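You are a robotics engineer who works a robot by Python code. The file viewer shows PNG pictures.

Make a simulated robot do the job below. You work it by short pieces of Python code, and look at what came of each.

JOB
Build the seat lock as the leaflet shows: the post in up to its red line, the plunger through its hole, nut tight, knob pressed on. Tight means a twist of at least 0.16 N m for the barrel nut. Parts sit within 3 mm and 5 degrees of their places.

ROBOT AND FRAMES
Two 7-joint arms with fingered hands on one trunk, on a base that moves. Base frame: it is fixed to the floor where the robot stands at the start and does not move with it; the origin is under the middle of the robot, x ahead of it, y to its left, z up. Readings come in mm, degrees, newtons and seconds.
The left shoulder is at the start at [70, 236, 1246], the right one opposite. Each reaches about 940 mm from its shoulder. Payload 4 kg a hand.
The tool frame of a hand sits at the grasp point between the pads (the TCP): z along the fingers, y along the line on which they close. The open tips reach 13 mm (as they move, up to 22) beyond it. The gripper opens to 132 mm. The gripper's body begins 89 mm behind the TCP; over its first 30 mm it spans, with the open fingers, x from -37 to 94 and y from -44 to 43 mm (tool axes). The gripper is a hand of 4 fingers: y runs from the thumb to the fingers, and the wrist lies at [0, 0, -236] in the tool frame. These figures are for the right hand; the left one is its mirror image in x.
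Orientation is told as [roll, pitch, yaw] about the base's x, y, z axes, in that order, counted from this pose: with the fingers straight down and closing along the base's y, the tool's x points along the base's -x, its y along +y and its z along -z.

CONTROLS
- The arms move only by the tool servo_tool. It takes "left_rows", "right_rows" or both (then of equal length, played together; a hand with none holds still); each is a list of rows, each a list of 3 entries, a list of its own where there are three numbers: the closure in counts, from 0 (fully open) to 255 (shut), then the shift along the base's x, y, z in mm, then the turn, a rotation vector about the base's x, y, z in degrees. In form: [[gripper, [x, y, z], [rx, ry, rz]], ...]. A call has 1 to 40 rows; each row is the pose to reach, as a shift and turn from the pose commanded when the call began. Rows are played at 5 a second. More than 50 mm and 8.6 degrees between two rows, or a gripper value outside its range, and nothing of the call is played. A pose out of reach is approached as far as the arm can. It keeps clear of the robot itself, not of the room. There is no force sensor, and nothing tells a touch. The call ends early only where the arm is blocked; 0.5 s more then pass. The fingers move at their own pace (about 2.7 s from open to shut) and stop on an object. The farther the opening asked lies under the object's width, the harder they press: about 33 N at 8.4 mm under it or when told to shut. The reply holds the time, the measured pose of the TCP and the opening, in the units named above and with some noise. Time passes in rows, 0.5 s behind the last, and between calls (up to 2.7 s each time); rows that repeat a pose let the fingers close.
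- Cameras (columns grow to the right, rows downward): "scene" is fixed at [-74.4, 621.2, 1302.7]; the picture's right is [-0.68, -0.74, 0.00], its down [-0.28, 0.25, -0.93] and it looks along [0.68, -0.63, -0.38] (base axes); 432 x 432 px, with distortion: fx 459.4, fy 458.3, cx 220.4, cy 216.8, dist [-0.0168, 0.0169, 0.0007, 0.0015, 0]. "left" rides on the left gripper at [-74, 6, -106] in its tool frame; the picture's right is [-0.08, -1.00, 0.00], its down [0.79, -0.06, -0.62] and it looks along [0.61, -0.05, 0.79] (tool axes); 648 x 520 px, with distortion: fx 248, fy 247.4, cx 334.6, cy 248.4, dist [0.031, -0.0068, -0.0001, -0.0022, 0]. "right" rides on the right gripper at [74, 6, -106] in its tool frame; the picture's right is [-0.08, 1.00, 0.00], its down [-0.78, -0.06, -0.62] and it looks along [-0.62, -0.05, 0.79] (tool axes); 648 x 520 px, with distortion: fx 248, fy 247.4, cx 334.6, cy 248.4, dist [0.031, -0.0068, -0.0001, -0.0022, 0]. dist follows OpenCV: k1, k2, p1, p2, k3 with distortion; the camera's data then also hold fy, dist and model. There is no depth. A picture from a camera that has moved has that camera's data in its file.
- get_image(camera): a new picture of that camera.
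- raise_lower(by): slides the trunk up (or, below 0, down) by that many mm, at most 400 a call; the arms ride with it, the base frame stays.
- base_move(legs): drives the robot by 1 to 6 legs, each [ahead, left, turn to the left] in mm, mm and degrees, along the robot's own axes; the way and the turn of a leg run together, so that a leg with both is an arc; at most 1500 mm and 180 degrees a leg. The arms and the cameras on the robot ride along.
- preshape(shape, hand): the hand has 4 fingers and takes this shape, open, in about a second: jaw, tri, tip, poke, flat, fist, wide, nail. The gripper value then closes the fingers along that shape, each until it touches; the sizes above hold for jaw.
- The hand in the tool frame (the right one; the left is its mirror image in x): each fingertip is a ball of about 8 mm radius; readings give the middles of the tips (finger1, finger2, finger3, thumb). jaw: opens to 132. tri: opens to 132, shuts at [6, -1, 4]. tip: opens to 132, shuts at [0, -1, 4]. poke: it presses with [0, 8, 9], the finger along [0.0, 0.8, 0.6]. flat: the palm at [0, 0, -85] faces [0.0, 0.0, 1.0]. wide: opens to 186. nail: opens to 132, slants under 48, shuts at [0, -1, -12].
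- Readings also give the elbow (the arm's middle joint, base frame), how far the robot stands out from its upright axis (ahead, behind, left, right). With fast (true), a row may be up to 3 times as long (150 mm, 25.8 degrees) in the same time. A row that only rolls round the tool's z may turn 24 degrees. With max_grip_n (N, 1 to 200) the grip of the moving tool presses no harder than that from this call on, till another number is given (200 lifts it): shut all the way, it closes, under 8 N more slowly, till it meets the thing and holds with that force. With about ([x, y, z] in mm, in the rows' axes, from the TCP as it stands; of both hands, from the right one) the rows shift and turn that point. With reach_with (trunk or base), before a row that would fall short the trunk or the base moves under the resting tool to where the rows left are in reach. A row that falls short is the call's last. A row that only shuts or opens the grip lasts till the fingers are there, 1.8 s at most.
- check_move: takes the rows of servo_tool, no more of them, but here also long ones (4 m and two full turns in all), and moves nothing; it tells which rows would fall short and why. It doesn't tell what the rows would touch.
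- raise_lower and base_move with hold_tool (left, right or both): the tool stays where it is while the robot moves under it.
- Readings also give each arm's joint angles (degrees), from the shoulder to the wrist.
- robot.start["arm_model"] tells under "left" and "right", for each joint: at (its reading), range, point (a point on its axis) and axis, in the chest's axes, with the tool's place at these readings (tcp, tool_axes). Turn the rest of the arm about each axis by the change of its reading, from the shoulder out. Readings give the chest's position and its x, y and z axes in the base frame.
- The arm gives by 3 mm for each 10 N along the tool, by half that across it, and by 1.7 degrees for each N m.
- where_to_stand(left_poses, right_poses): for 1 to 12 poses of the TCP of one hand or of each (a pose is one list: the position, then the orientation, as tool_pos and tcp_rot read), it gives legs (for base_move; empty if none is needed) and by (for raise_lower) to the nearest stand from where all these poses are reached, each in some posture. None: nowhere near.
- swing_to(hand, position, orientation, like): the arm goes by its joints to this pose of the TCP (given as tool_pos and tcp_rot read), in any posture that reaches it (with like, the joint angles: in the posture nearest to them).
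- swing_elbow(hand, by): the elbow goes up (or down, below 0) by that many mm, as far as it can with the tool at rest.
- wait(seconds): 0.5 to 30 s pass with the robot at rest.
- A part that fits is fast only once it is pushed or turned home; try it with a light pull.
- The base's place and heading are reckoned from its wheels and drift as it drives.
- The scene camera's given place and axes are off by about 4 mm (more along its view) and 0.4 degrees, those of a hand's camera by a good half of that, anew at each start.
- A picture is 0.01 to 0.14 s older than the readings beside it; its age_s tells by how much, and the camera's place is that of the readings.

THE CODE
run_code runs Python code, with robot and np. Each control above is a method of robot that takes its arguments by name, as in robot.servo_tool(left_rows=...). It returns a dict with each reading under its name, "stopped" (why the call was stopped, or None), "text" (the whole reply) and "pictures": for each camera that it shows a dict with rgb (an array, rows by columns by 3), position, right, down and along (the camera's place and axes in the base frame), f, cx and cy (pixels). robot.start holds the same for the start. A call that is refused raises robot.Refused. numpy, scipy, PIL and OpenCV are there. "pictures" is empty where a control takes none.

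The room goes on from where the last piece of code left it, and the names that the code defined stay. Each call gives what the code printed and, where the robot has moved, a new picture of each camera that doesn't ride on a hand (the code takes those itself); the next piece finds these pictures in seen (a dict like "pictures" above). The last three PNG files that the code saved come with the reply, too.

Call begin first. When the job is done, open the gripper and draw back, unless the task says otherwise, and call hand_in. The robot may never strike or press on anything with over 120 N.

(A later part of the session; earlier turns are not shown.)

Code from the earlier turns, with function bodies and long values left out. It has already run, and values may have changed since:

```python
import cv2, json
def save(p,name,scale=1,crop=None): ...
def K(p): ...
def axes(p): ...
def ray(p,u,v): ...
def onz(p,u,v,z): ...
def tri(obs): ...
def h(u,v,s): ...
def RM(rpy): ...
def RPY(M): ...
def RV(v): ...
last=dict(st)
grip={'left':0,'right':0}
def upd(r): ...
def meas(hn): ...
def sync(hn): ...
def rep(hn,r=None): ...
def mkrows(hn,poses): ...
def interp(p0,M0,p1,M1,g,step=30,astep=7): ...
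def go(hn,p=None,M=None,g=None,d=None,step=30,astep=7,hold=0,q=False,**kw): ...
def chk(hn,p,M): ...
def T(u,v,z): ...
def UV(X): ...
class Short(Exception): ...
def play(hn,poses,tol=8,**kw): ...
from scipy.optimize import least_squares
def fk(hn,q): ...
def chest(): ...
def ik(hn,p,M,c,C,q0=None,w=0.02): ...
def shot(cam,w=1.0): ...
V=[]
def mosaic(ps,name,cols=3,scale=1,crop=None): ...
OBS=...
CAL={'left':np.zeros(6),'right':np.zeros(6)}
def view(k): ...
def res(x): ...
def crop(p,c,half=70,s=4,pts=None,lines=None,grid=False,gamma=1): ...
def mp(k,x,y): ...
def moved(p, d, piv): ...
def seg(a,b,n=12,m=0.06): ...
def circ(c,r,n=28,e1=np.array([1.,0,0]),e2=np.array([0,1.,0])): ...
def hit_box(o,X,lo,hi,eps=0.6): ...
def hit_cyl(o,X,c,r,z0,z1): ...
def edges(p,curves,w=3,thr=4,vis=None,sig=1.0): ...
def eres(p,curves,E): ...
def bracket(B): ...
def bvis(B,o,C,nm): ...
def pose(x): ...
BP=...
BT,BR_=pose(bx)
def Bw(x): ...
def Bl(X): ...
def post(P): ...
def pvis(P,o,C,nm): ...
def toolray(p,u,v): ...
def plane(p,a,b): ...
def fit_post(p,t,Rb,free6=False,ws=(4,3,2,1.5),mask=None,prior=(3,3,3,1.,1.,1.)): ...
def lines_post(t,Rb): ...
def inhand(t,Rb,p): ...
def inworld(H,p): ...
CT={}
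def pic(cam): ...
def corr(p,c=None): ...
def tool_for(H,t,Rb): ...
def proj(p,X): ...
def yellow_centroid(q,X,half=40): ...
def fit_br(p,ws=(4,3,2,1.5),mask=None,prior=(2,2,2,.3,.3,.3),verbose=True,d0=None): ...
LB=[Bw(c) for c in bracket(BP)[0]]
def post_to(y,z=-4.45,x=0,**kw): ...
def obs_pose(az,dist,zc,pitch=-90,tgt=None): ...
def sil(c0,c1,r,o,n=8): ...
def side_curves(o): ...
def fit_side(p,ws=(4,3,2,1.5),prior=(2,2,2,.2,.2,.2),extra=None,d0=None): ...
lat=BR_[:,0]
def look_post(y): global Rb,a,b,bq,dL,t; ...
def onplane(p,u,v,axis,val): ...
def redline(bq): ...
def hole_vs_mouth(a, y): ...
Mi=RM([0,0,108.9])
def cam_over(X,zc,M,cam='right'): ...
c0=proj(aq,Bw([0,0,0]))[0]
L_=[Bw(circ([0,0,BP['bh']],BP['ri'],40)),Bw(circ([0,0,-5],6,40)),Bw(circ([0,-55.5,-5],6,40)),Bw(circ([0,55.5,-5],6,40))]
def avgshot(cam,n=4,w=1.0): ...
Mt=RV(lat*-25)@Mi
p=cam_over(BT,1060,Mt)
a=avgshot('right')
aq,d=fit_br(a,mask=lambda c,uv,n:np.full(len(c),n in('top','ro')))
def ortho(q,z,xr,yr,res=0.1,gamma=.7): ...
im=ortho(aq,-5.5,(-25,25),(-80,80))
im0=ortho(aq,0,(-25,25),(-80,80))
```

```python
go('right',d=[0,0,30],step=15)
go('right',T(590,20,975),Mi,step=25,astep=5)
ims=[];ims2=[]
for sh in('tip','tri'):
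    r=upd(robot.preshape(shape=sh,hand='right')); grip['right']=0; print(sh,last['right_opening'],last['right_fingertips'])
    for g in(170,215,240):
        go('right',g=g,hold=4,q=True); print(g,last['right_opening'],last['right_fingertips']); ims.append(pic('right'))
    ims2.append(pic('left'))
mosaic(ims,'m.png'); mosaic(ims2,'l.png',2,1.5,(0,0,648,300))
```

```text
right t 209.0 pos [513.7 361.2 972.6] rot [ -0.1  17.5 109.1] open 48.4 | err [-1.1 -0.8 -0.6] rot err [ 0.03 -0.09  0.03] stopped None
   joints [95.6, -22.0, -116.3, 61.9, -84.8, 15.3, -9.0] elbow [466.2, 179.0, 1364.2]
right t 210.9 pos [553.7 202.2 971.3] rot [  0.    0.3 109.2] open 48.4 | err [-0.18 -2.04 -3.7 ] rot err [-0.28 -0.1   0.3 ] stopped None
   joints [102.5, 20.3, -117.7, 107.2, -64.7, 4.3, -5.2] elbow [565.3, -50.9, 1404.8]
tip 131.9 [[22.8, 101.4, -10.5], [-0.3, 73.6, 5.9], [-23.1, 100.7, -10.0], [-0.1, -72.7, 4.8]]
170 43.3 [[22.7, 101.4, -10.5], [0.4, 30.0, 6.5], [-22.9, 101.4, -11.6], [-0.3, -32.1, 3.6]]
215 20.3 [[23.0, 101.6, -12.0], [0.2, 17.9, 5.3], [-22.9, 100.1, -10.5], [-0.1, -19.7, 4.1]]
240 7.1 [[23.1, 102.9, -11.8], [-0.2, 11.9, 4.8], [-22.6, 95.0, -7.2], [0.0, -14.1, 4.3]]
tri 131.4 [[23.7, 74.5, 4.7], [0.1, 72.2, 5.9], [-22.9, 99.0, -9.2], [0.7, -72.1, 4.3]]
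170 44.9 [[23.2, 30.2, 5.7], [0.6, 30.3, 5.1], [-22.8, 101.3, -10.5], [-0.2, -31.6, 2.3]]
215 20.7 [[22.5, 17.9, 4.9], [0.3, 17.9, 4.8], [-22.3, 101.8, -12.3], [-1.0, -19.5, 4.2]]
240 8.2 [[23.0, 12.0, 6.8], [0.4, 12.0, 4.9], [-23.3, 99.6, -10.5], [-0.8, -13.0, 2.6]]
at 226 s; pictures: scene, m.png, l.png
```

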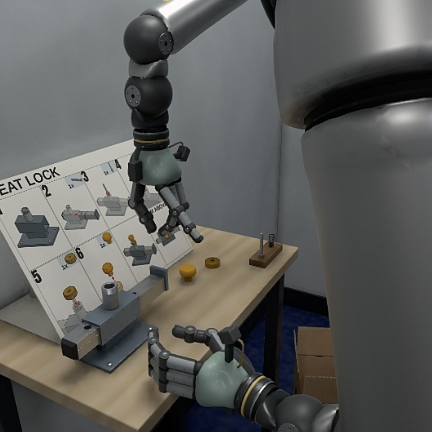

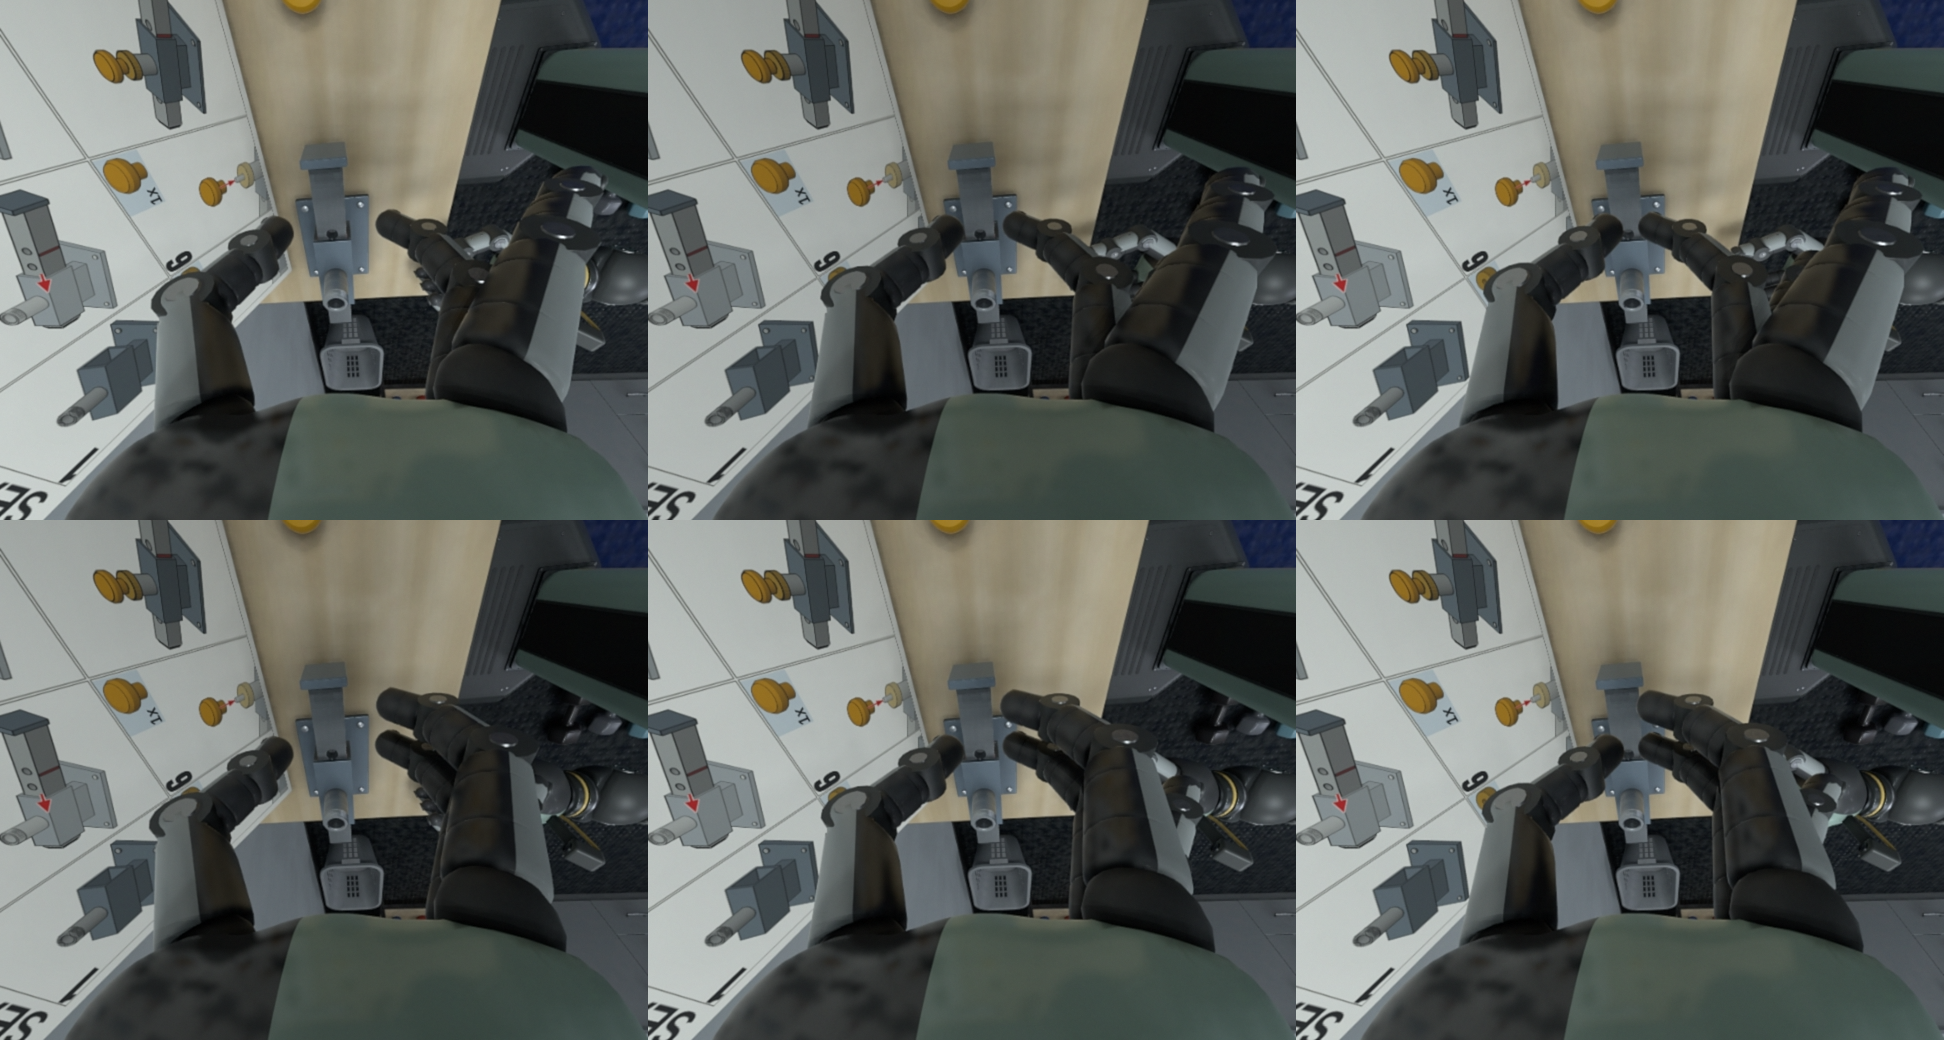

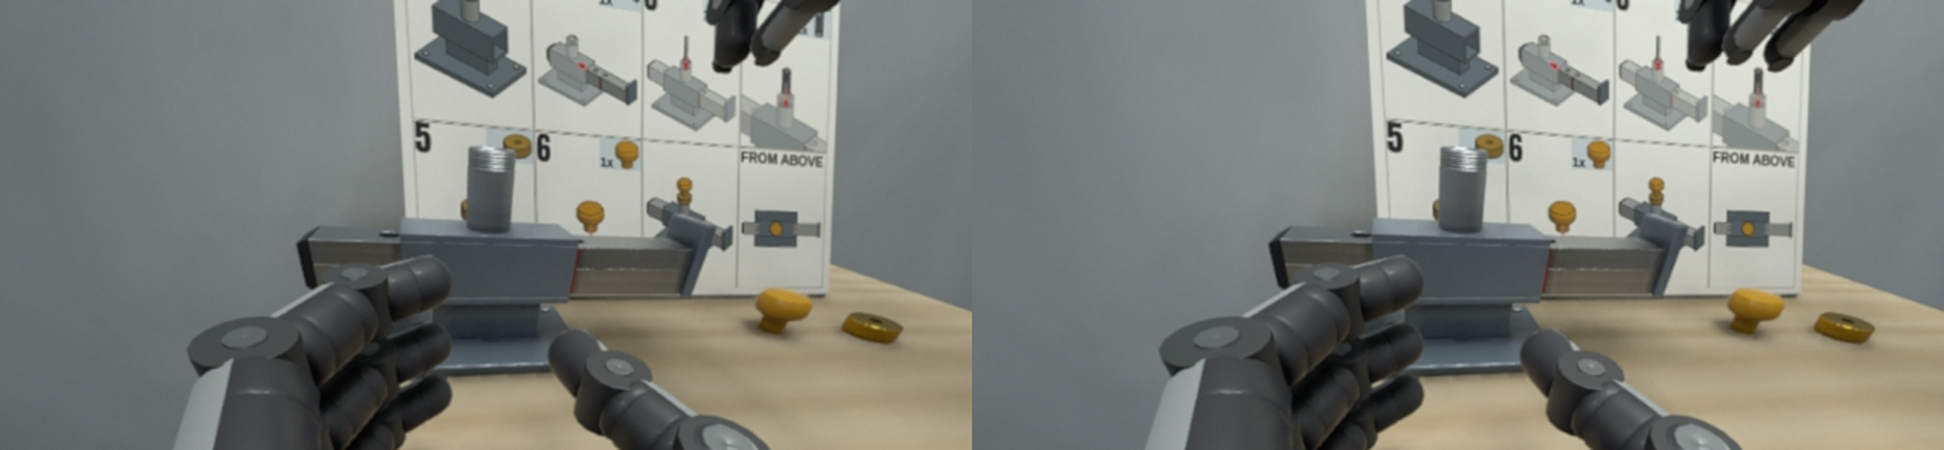

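```python
r=upd(robot.preshape(shape='tip',hand='right')); grip['right']=0
go('right',g=170,hold=2,q=True)
PV=[]
for p,M in[(T(503,-240,930),Mi),(T(510,-300,900),Mi),(T(510,-270,920),RM([0,0,60])),(T(510,-275,915),RM([0,0,18.9]))]:
    go('right',p,M,step=25,astep=6); PV.append(avgshot('right',3))
mosaic([crop(q,proj(q,T(502,-275,840))[0],110,3) for q in PV],'m.png',2)
```

```text
right t 233.3 pos [552.1 -70.  928.5] rot [  0.    0.2 109.1] open 43.2 | err [-0.82 -0.08 -1.5 ] rot err [-0.19 -0.07  0.2 ] stopped None
   joints [100.5, 67.7, -124.9, 123.7, -66.6, -10.6, -37.5] elbow [470.0, -314.5, 1358.3]
right t 236.1 pos [ 575.  -126.7  898.6] rot [  0.    0.2 109.1] open 43.2 | err [-3.4  -2.01 -1.4 ] rot err [-0.19 -0.07  0.2 ] stopped None
   joints [97.7, 73.9, -125.9, 115.8, -63.2, -10.3, -51.4] elbow [441.4, -341.8, 1343.7]
right t 239.4 pos [567.9 -96.4 918.6] rot [-0.3  0.  60. ] open 43.2 | err [-1.08 -0.19 -1.4 ] rot err [-0.15 -0.26  0.  ] stopped None
   joints [94.9, 71.8, -119.0, 119.4, -67.8, -10.6, 4.1] elbow [454.9, -329.8, 1341.9]
right t 242.1 pos [ 569.1 -100.2  912.6] rot [ 0.   0.2 18.8] open 43.2 | err [-1.45  0.76 -2.4 ] rot err [-0.06  0.19 -0.1 ] stopped None
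   joints [91.2, 72.1, -116.2, 117.9, -67.5, -11.1, 43.6] elbow [452.0, -331.3, 1339.7]
at 243 s; pictures: scene, m.png
```

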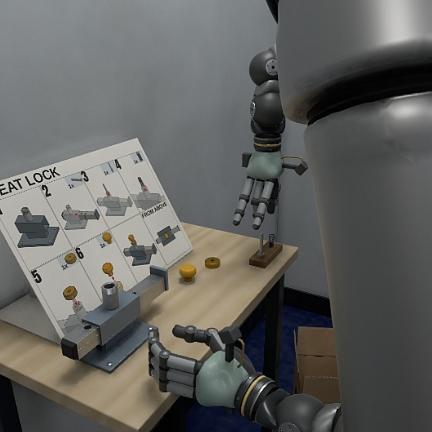

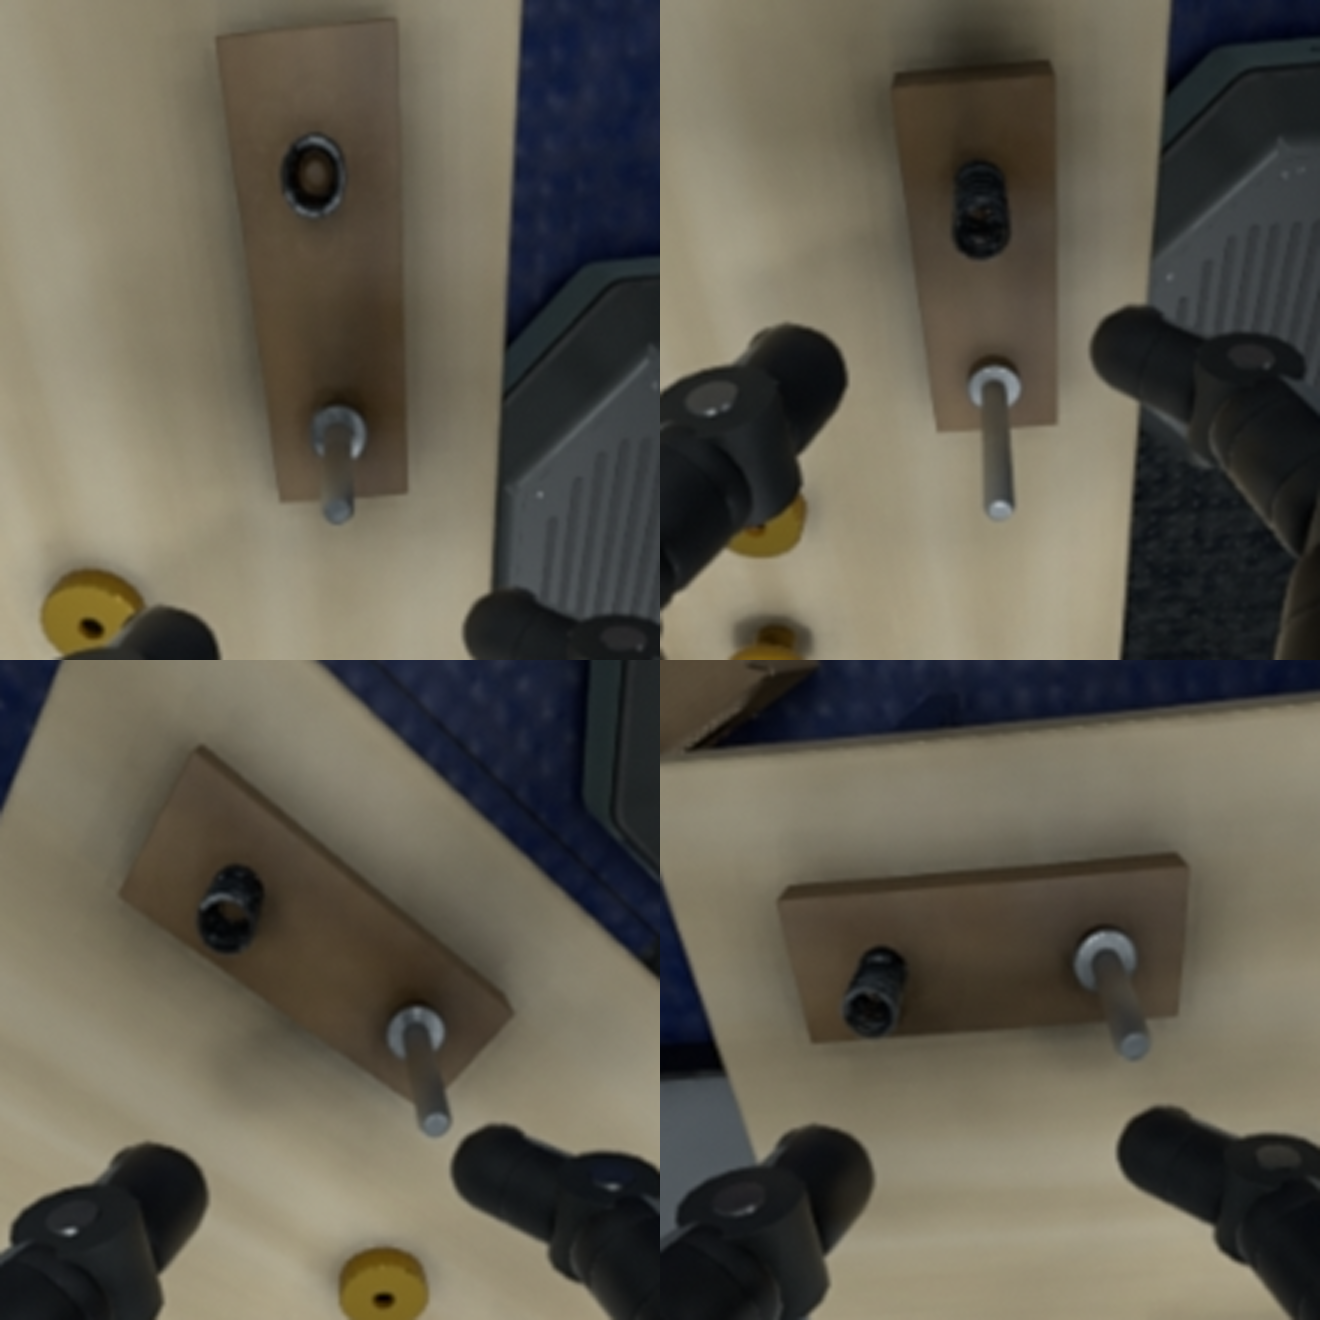

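```python
def cp_(i,x,y):
    q=PV[i]; c=np.round(proj(q,T(502,-275,840))[0]); x-=660*(i%2); y-=660*(i//2); return (q,c[0]-110+(x+.5)/3-.5,c[1]-110+(y+.5)/3-.5)
M_={}
for nm,o in dict(stem=[cp_(0,339,511),cp_(1,999,509),cp_(2,435,1124),cp_(3,1133,1046),(corr(V[10]),305,263),(corr(V[11]),302,316),(corr(V[12]),267,390)],
  collar=[cp_(0,339,437),cp_(1,994,387),cp_(2,415,1036),cp_(3,1105,960),(corr(V[10]),309,235),(corr(V[12]),280,359)],
  spring=[cp_(0,313,176),cp_(1,982,233),cp_(2,227,922),cp_(3,870,1010),(corr(V[12]),334,368)],
  c1=[cp_(0,280,502),cp_(1,938,432),cp_(3,1177,1015)],c2=[cp_(0,407,492),cp_(1,1057,424),cp_(2,513,1014),cp_(3,1188,866)],c3=[cp_(0,217,38),cp_(1,893,88),cp_(2,121,893),cp_(3,811,1043)],
  nut=[cp_(0,91,628),cp_(3-1,383,1299)]+[(corr(V[i]),*OBS[('V',i)]['nut']) for i in(9,10,11,12,13)]).items():
    X,e=tri(o); M_[nm]=X; print(nm,UV(X),e)
ims=[]
for q in PV+[corr(V[10]),corr(V[12])]:
    ims.append(crop(q,proj(q,T(502,-277,840))[0],75,4,lines=[circ(M_['stem'],3.5),circ(M_['collar'],7.5),circ(M_['spring'],7)]))
mosaic(ims,'m.png',3)
```

```text
stem [ 502.24 -245.24  874.67] [0.65 0.61 0.3  0.34 1.14 0.65 0.78]
collar [ 502.51 -244.32  821.42] [0.52 0.65 0.48 0.38 1.04 1.05]
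spring [ 502.84 -304.95  844.62] [0.47 0.87 0.28 0.31 0.65]
c1 [ 521.55 -223.06  815.46] [0.48 0.36 0.14]
c2 [ 482.31 -223.69  815.32] [0.35 0.3  0.12 0.2 ]
c3 [ 522.47 -329.37  815.52] [0.42 0.38 0.55 0.5 ]
nut [ 593.98 -180.23  812.9 ] [0.07 0.43 0.6  1.   0.37 0.21 0.5 ]
at 243 s; pictures: m.png
```

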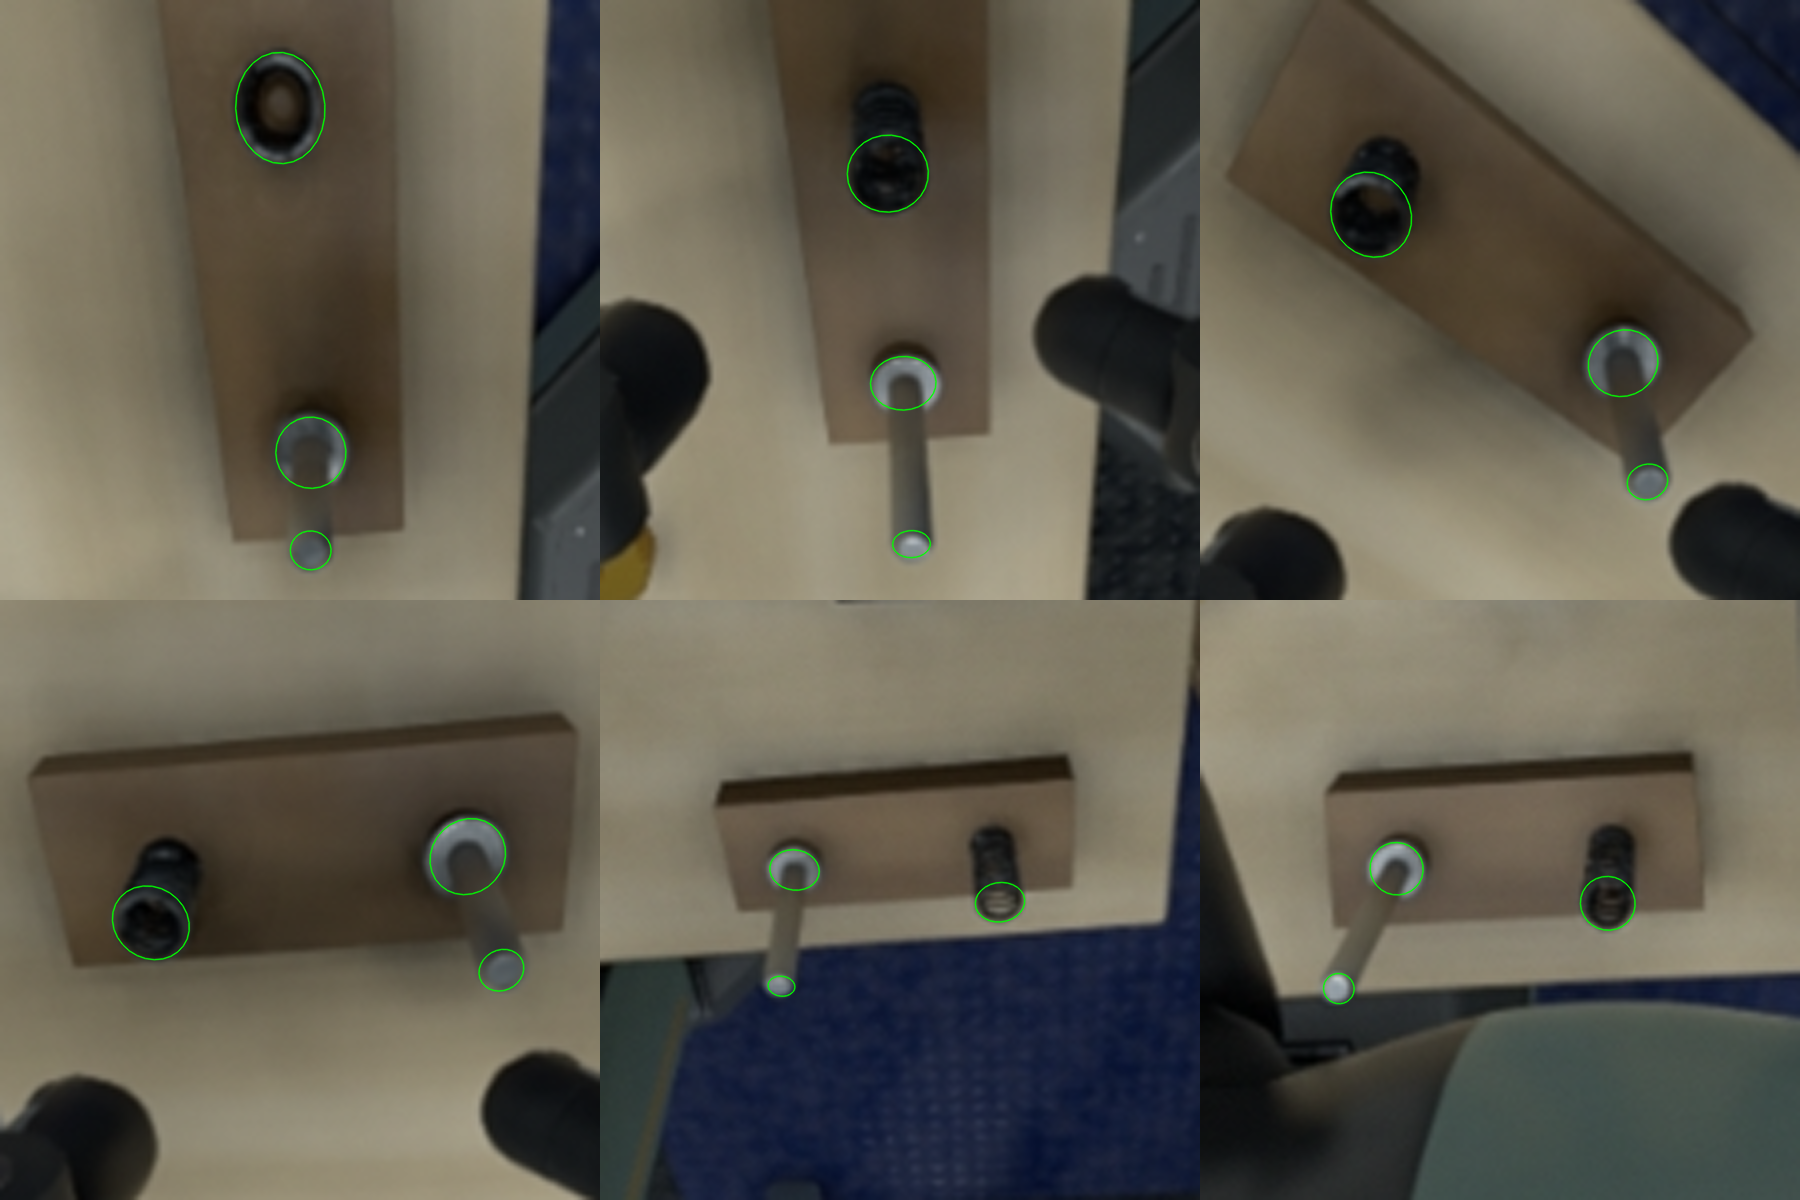

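```python
PS=M_['stem']*0.85+M_['collar']*0.15
pg=np.array([PS[0],PS[1],871.5])+Mi@np.array([0,1.0,0])+np.array([1.2,0.2,1.0])
go('right',pg+[0,0,40],Mi,g=200,step=20,astep=6)
go('right',pg+[0,0,18],step=8); a1=avgshot('right',3)
go('right',pg,step=5); a=avgshot('right',3)
def intool(q,X): tp,M=q['tcp']; return (np.array(X)-tp)@M
def fromtool(q,x): tp,M=q['tcp']; return np.array(x,float)@M.T+tp
print(intool(a,M_['stem']),last['right_fingertips'])
def tipcirc(q,c):
    X=fromtool(q,c); d=X-q['position']; d/=np.linalg.norm(d); e1=np.cross(d,[0,0,1.]); e1/=np.linalg.norm(e1); return circ(X,8,30,e1,np.cross(d,e1))
ft=last['right_fingertips']
mosaic([crop(q,(330,205),(70,70),6,lines=[circ(M_['stem'],3.6),circ(M_['collar'],8),tipcirc(q,ft[1]),tipcirc(q,ft[3])]) for q in(a1,a)],'r.png',2)
```

```text
right t 246.5 pos [552.6 -76.3 911.2] rot [  0.1   0.  109.1] open 28.0 | err [-1.5  -1.19 -1.3 ] rot err [-0.03  0.09  0.2 ] stopped None
   joints [89.7, 69.3, -115.6, 121.1, -67.6, -13.2, -40.8] elbow [463.4, -318.0, 1337.0]
right t 247.4 pos [553.9 -76.2 888.2] rot [  0.1   0.2 108.8] open 28.0 | err [-0.2  -1.09 -2.3 ] rot err [-0.22  0.03 -0.1 ] stopped None
   joints [86.7, 68.0, -116.4, 118.6, -64.3, -14.8, -42.5] elbow [471.6, -315.6, 1327.1]
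right t 249.5 pos [552.9 -74.6 870.2] rot [  0.1   0.2 108.8] open 28.0 | err [-1.2   0.51 -2.3 ] rot err [-0.22  0.03 -0.1 ] stopped None
   joints [84.3, 66.9, -116.9, 116.9, -61.8, -16.0, -43.5] elbow [473.3, -312.8, 1321.3]
[ 0.81 -0.59 -3.83] [[23.0, 99.9, -10.1], [-0.3, 21.9, 5.3], [-22.9, 101.8, -12.5], [-0.1, -23.7, 4.7]]
at 251 s; pictures: scene, r.png
```

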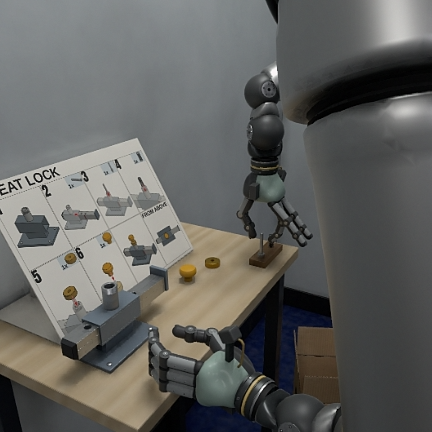

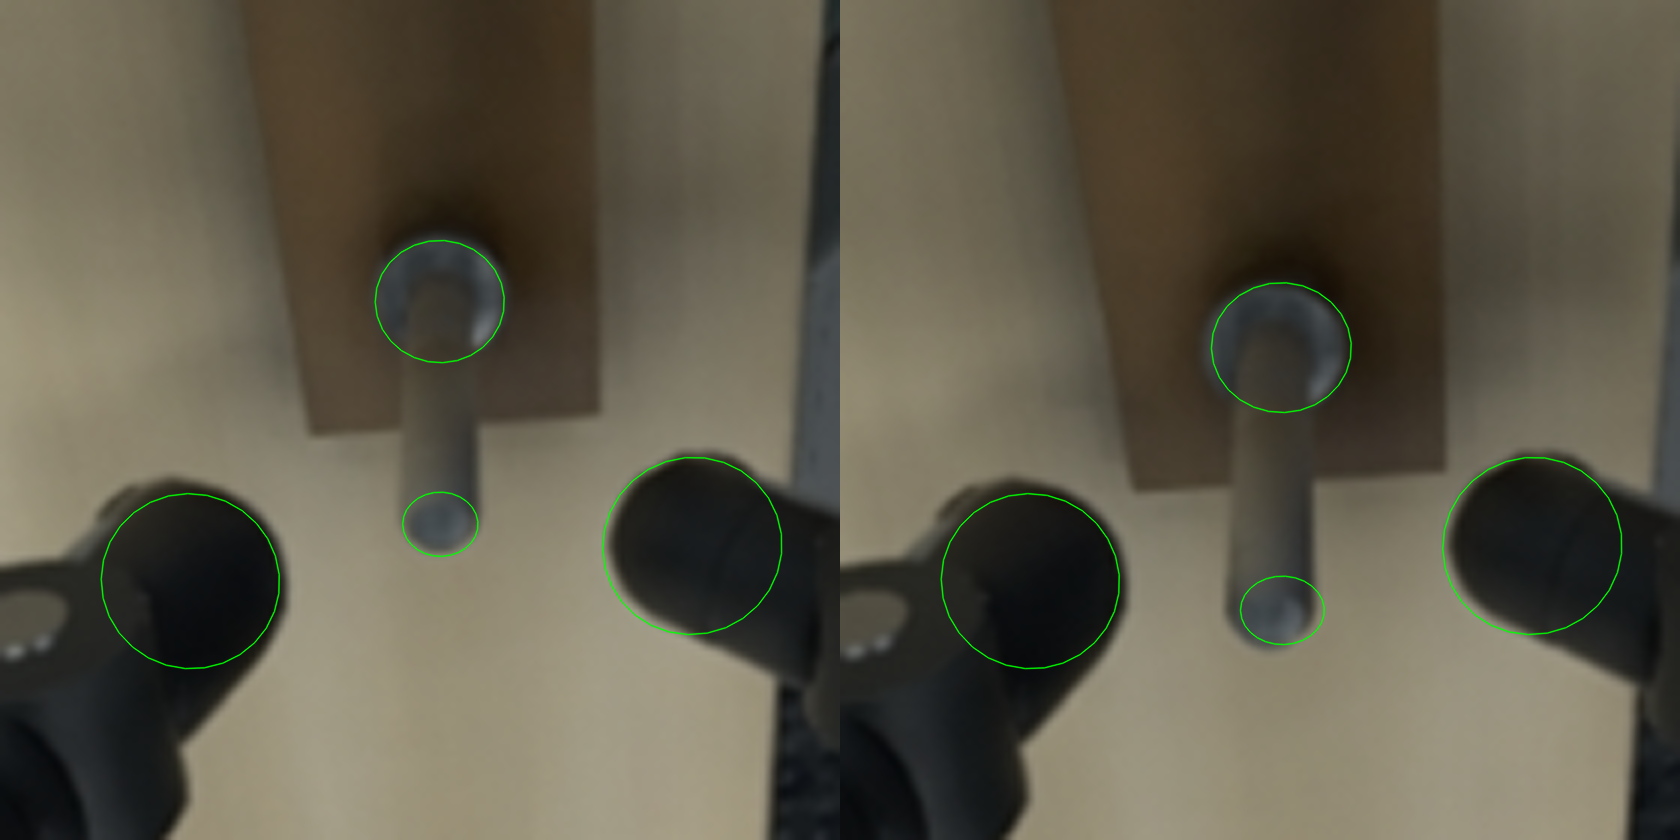

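```python
go('right',d=Mi@np.array([0.7,-1.2,0]),hold=1)
go('right',g=228,hold=2,q=True,max_grip_n=14)
a0=avgshot('right',2)
go('right',g=255,hold=6,max_grip_n=14); print(last['right_fingertips'])
a1=avgshot('right',2)
go('right',d=[0,0,8],step=2); a2=avgshot('right',2)
mosaic([crop(q,(330,205),(55,70),5,gamma=.7) for q in(a0,a1,a2)],'r.png',3); print(last['right_fingertips'])
```

```text
right t 251.1 pos [553.4 -75.1 870.6] rot [  0.1   0.1 108.8] open 28.0 | err [-2.06  0.29 -1.9 ] rot err [-0.13  0.06 -0.1 ] stopped None
   joints [84.4, 66.9, -116.8, 116.7, -61.8, -15.8, -43.7] elbow [471.0, -309.2, 1321.6]
right t 256.3 pos [553.5 -75.  870.5] rot [  0.1   0.1 108.8] open 4.1 | err [-1.96  0.39 -2.  ] rot err [-0.13  0.06 -0.1 ] stopped None
   joints [84.4, 66.9, -116.8, 116.6, -61.8, -15.8, -43.7] elbow [472.2, -311.0, 1318.5]
[[23.2, 83.6, 2.4], [-0.3, 7.8, 4.9], [-23.0, 84.1, 1.2], [-0.3, -11.8, 3.3]]
right t 258.4 pos [554.8 -76.9 878.1] rot [  0.1   0.1 108.8] open 4.1 | err [-0.66 -1.51 -2.4 ] rot err [-0.13  0.06 -0.1 ] stopped None
   joints [85.2, 67.6, -116.3, 117.4, -63.0, -15.4, -43.4] elbow [471.6, -313.3, 1323.6]
[[23.2, 83.6, 2.4], [-0.3, 7.8, 4.9], [-23.0, 77.8, 2.6], [-0.3, -11.8, 3.3]]
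at 259 s; pictures: scene, r.png
```

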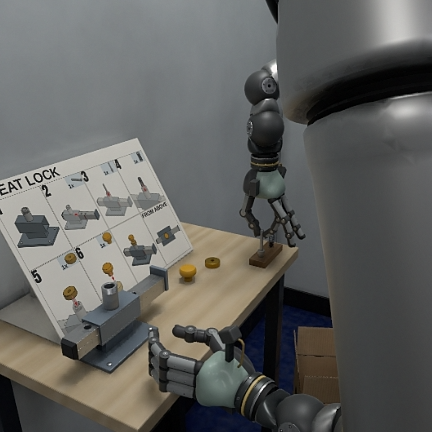

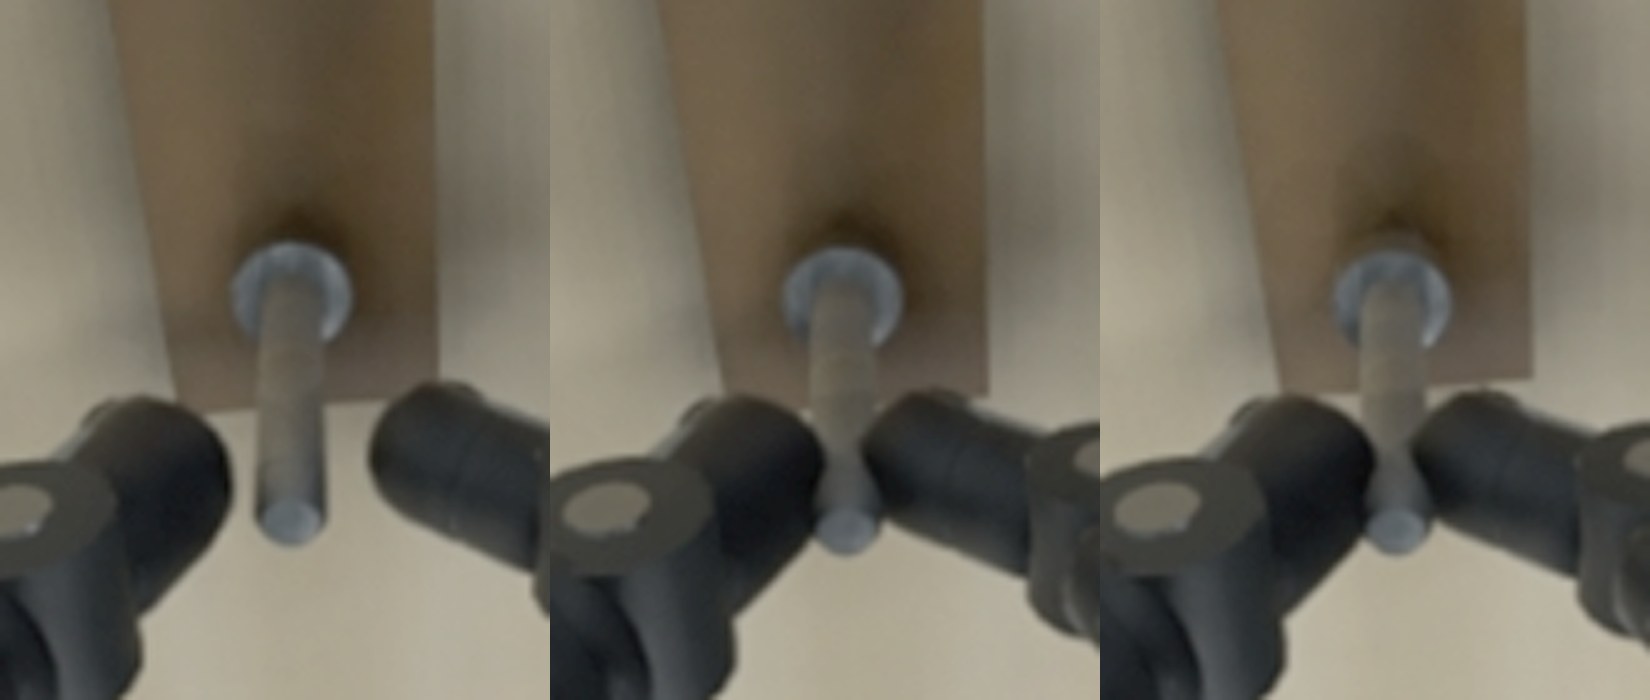

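```python
go('right',d=[0,0,20],step=3); a0=avgshot('right',2)
go('right',d=[0,0,110],step=15)
go('right',T(590,-50,1010),step=20)
p,M=obs_pose(-10,200,935,-100); print(UV(p)); go('left',p,M,step=10,astep=3)
go('right',np.array([BT[0],BT[1],1010])+Mi@np.array([0,2,0]),step=20)
a=avgshot('right',3); b=avgshot('left',3,0); print(last['right_fingertips'])
mosaic([crop(q,(330,205),(75,90),4,gamma=.7) for q in(a0,a)],'r.png',2)
save(crop(b,(324,150),(200,150),3,lines=LB),'l.png')
```

```text
right t 261.2 pos [553.9 -75.6 897.9] rot [  0.1   0.1 108.8] open 4.7 | err [-1.56 -0.21 -2.6 ] rot err [-0.13  0.06 -0.1 ] stopped None
   joints [87.2, 68.6, -115.0, 119.6, -66.1, -14.2, -41.8] elbow [468.6, -318.0, 1331.4]
right t 264.3 pos [ 555.1  -75.9 1009.2] rot [  0.    0.1 108.8] open 4.7 | err [-0.36 -0.51 -1.3 ] rot err [-0.09 -0.03 -0.1 ] stopped None
   joints [98.8, 73.2, -105.7, 128.4, -82.8, -2.6, -35.2] elbow [447.3, -330.4, 1362.6]
right t 266.9 pos [ 574.1  140.1 1008.1] rot [  0.1   0.3 108.8] open 4.7 | err [-1.76  2.32 -1.9 ] rot err [-0.32 -0.   -0.1 ] stopped None
   joints [104.7, 32.9, -114.4, 113.1, -70.4, 5.0, -11.5] elbow [557.6, -131.1, 1415.8]
[514.32 153.63 880.53]
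left t 268.3 pos [440.  307.4 881.7] rot [-179.7  -80.1 -171.5] open 32.7 | err [-0.07  0.05  1.17] rot err [-0.07  0.09 -0.1 ] stopped None
   joints [-14.1, 16.8, -62.9, 84.4, 62.5, 28.7, 111.3] elbow [-20.6, 424.0, 1016.2]
right t 271.3 pos [ 518.5  325.2 1007. ] rot [  0.1   0.2 108.8] open 4.7 | err [-0.52 -0.24 -3.  ] rot err [-0.22  0.03 -0.1 ] stopped None
   joints [102.6, 2.2, -111.1, 93.1, -68.9, 11.4, 0.7] elbow [541.1, 54.6, 1416.0]
[[23.1, 82.7, 2.5], [0.1, 8.6, 4.6], [-23.0, 77.8, 2.6], [-0.3, -11.8, 3.3]]
at 272 s; pictures: scene, r.png, l.png
```

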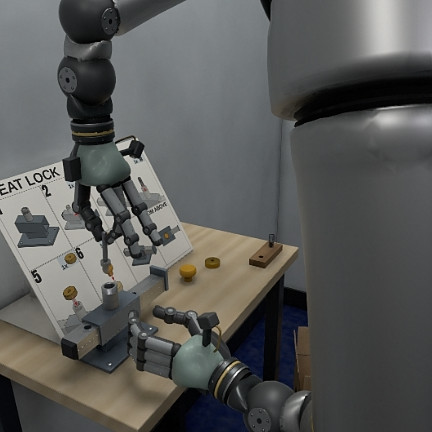

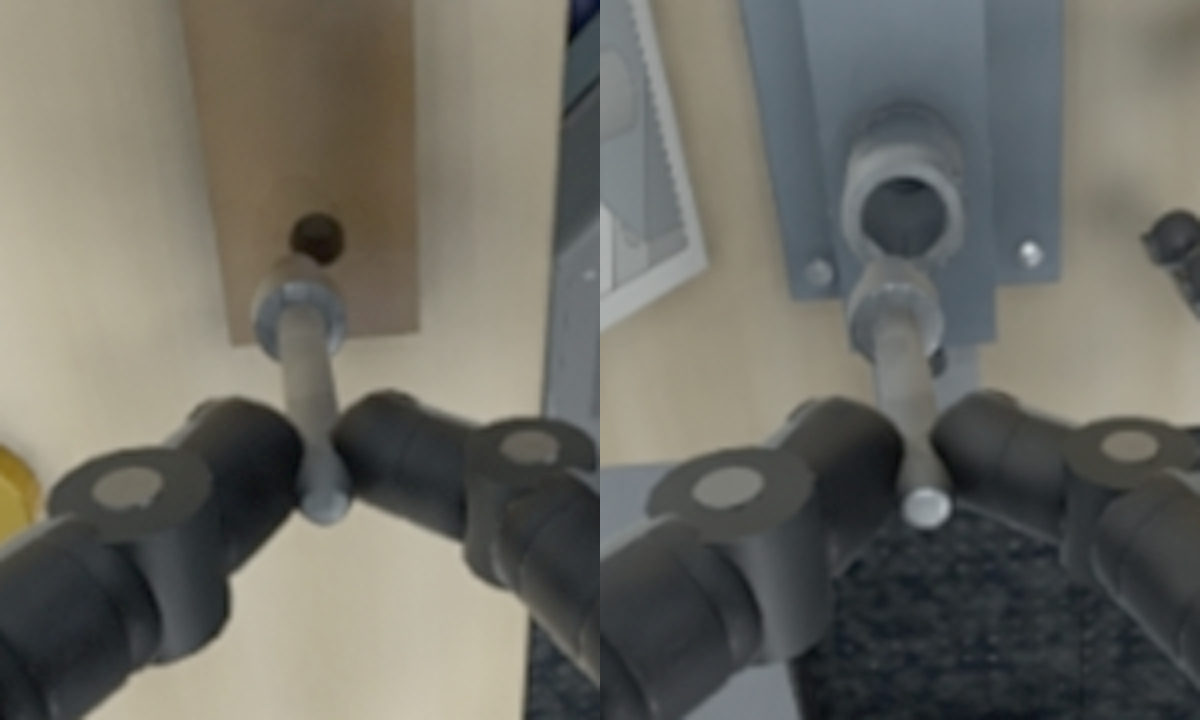

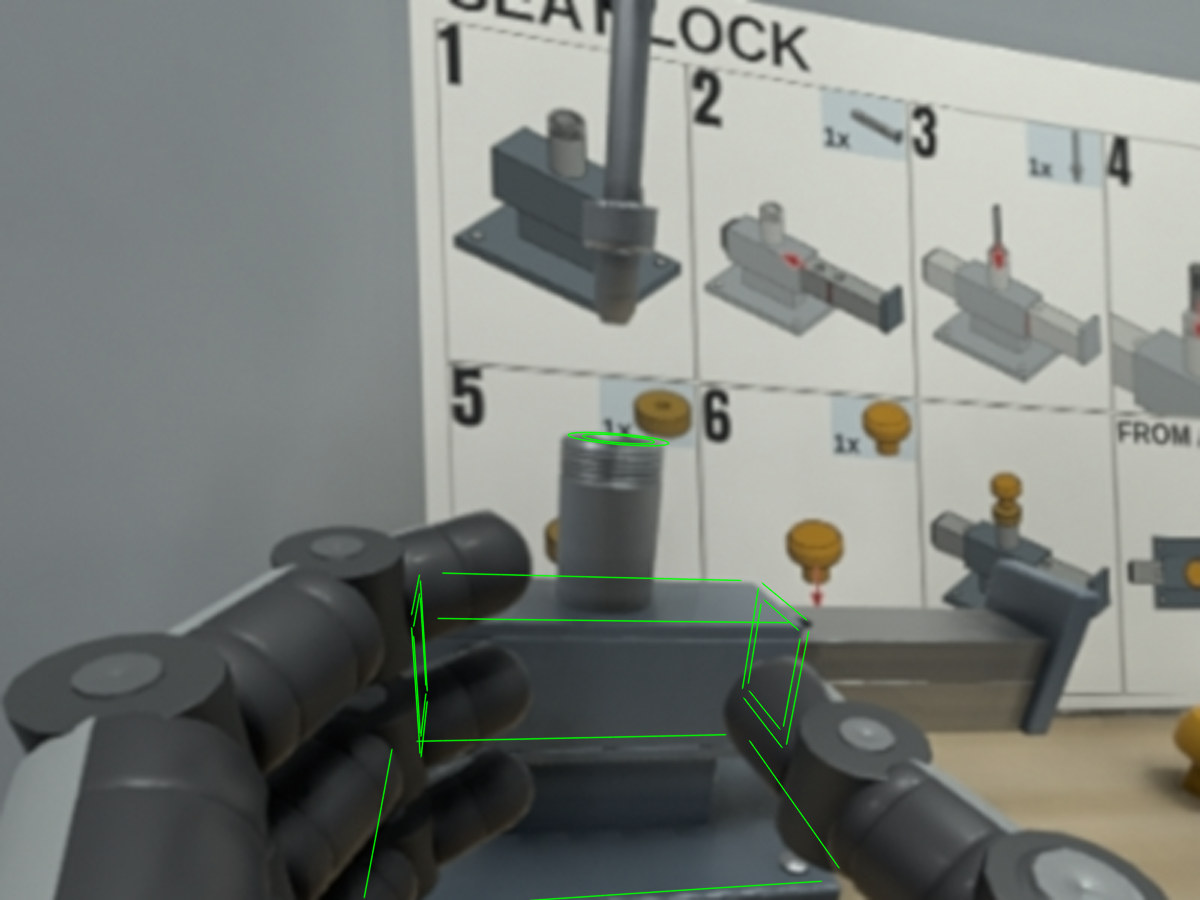

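```python
go('left',g=40,hold=4,q=True)
a=avgshot('right',3); b=avgshot('left',3,0)
def side_curves(o):
    sw,sh,sl,ro,bh=[BP[k] for k in('sw','sh','sl','ro','bh')]; sh=39.2
    C=[seg([-sw,-sl,0],[-sw,sl,0],16),seg([sw,-sl,0],[sw,-16,0],6),seg([sw,20,0],[sw,sl,0],6),seg([-sw,-sl,-sh],[-sw,sl,-sh],14),
       seg([-sw,sl,0],[-sw,sl,-sh],7),seg([-sw,-sl,0],[-sw,-sl,-sh],7),seg([-sw,sl,0],[sw,sl,0],4,.2)]
    C+=sil([0,0,4],[0,0,26],ro,o)
    return C
bq,dL,Cw=fit_side(b,ws=(5,4,3,2,1.5),d0=[0,1,2,0,0,0])
def top_mask(c,uv,n): return np.full(len(c),n in('top','ri','ro','plate'))&(uv[:,0]>262)&(uv[:,0]<400)&((uv[:,1]<178)|((np.abs(uv[:,0]-333)>18)&(uv[:,1]<205)))
aq,dR=fit_br(a,mask=top_mask)
save(crop(bq,(324,130),(110,130),4,lines=Cw,grid=True),'l.png')
save(crop(aq,(330,180),(60,85),6,lines=LB,grid=True,gamma=.8),'r.png')
```

```text
side fit d [-0.32 -1.47  1.19 -0.1   0.29  0.  ] n 71 med 0.25
bracket fit d [-0.39  0.79 -0.74 -0.04 -0.12 -0.06] n 102 med 0.28
at 277 s; pictures: scene, l.png, r.png
```

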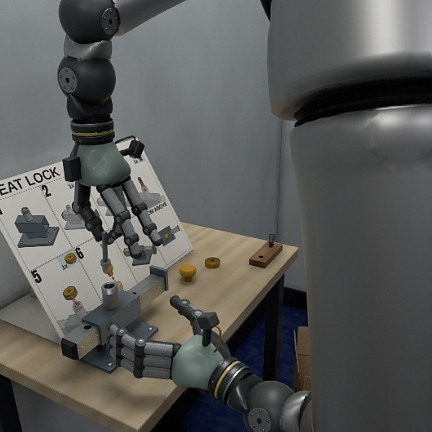

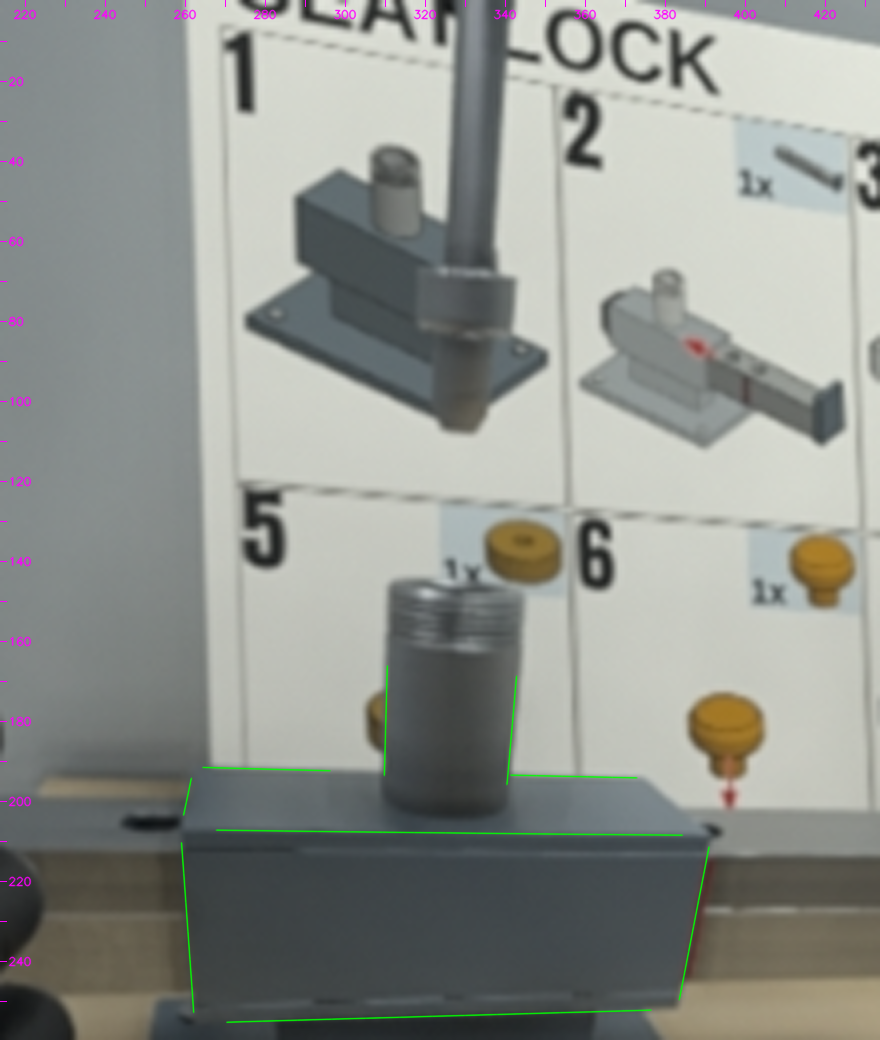

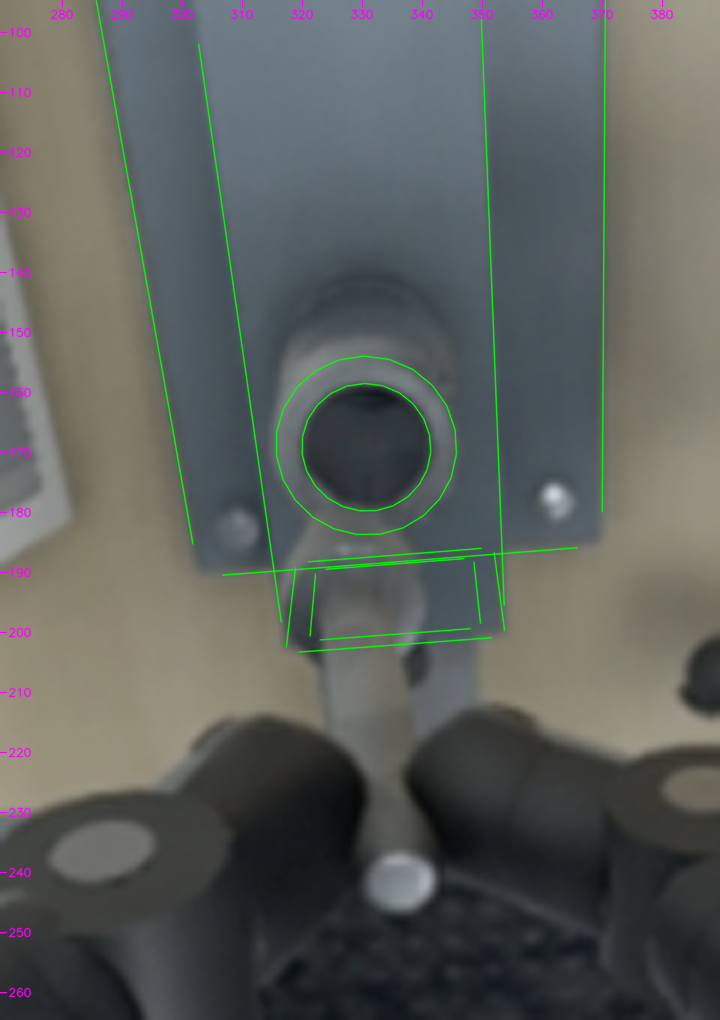

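```python
def rehost(img_p,geo_q):
    q=dict(geo_q); q['rgb']=img_p['rgb']; return q
def frame(tilt): return RV([tilt[0],tilt[1],0])
def pl_curves(x,D,o,kind):
    top=np.array(x[:3]); F=frame(x[3:5]); dn=-F[:,2]; P=lambda s: top+dn*s; e1,e2=F[:,0],F[:,1]
    if kind=='R':
        C=sil(P(22),P(42),D['rs'],o,10)+[circ(P(0.5),D['rs']-.1,16,e1,e2)]+sil(P(D['L1']),P(D['L2']),D['rc'],o,4)
        c=circ(P(D['L1']),D['rc'],41,e1,e2); C+=[c[0:7],c[14:21],c[21:41]]
    else:
        C=sil(P(12),P(D['L1']-2),D['rs'],o,18)+sil(P(D['L1']+1),P(D['L2']-1),D['rc'],o,5)+sil(P(D['L2']+1),P(D['L4']-5),D['rn'],o,5)
        v=o-P(D['L1']); a0_=np.arctan2(v@e2,v@e1); tt=a0_+np.linspace(-1,1,7)[:,None]
        C+=[P(D['L1'])+D['rc']*(np.cos(tt)*e1+np.sin(tt)*e2),P(D['L2'])+D['rc']*(np.cos(tt)*e1+np.sin(tt)*e2),P(D['L4'])+3*(np.cos(tt+np.pi)*e1+np.sin(tt+np.pi)*e2)]
    return [Bw(c) for c in C]
PD=dict(rs=3.65,rc=8,rn=5,L1=53,L2=62,L4=77)
def fit_pl(x,views,free=(),ws=(4,3,2,1.5),prior=(3,3,3,3,3)):
    global PD
    x0=np.array(x,float); y=np.r_[x0,[PD[k] for k in free]]; y0=y.copy()
    for w in ws:
        D=dict(PD,**dict(zip(free,y[5:]))); Es=[edges(q,pl_curves(y,D,Bl(q['position']),k),w,2.5) for q,k in views]
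        def f(y):
            D=dict(PD,**dict(zip(free,y[5:])))
            return np.concatenate([eres(q,pl_curves(y,D,Bl(q['position']),k),E)/.4 for (q,k),E in zip(views,Es)]+[(y[:5]-x0)/np.array(prior),(y[5:]-y0[5:])/3])
        s=least_squares(f,y,loss='soft_l1'); y=s.x
    PD=dict(PD,**dict(zip(free,y[5:]))); x=y[:5]; dn=-frame(x[3:5])[:,2]
    print('top',x[:3],'tilt',x[3:],'collar bottom',x[:3]+dn*PD['L2'],'nose',x[:3]+dn*PD['L4'],'med',round(np.median(np.abs(s.fun))*.4,2)); return x
top0=onplane(aq,336.3,241.5,2,Bl(aq['tcp'][0])[2]+3); print(top0)
nose0,e=tri([(aq,328.5,183),(bq,329,107)]); print(Bl(nose0),e)
dn=Bl(nose0)-top0; print(np.linalg.norm(dn)); dn/=np.linalg.norm(dn)
x=np.r_[top0,np.degrees(dn[1]),-np.degrees(dn[0])]
vs=[(rehost(a0,aq),'R'),(aq,'R'),(bq,'L')]
x=fit_pl(x,vs,free=('rs','rc','rn','L1','L2','L4')); print(PD)
def show_pl(x,aq,bq,extra=[]):
    save(crop(bq,(324,110),(70,110),5,lines=pl_curves(x,PD,Bl(bq['position']),'L')+extra),'l.png')
    save(crop(aq,(330,200),(50,60),8,lines=pl_curves(x,PD,Bl(aq['position']),'R')+extra,gamma=.8),'r.png')
show_pl(x,vs[0][0],bq)
```

```text
[ -3.77   3.76 134.65]
[ 1.28  0.57 65.02] [0.14 0.14]
69.88414449580272
top [ -3.61   1.46 137.34] tilt [-0.52 -4.39] collar bottom [ 1.24  0.88 74.01] nose [ 2.27  0.76 60.58] med 0.3
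{'rs': np.float64(3.766607831978226), 'rc': np.float64(7.84494240417482), 'rn': np.float64(4.898788375819589), 'L1': np.float64(51.34572299406382), 'L2': np.float64(63.52021214033953), 'L4': np.float64(76.9863402444392)}
at 277 s; pictures: l.png, r.png
```

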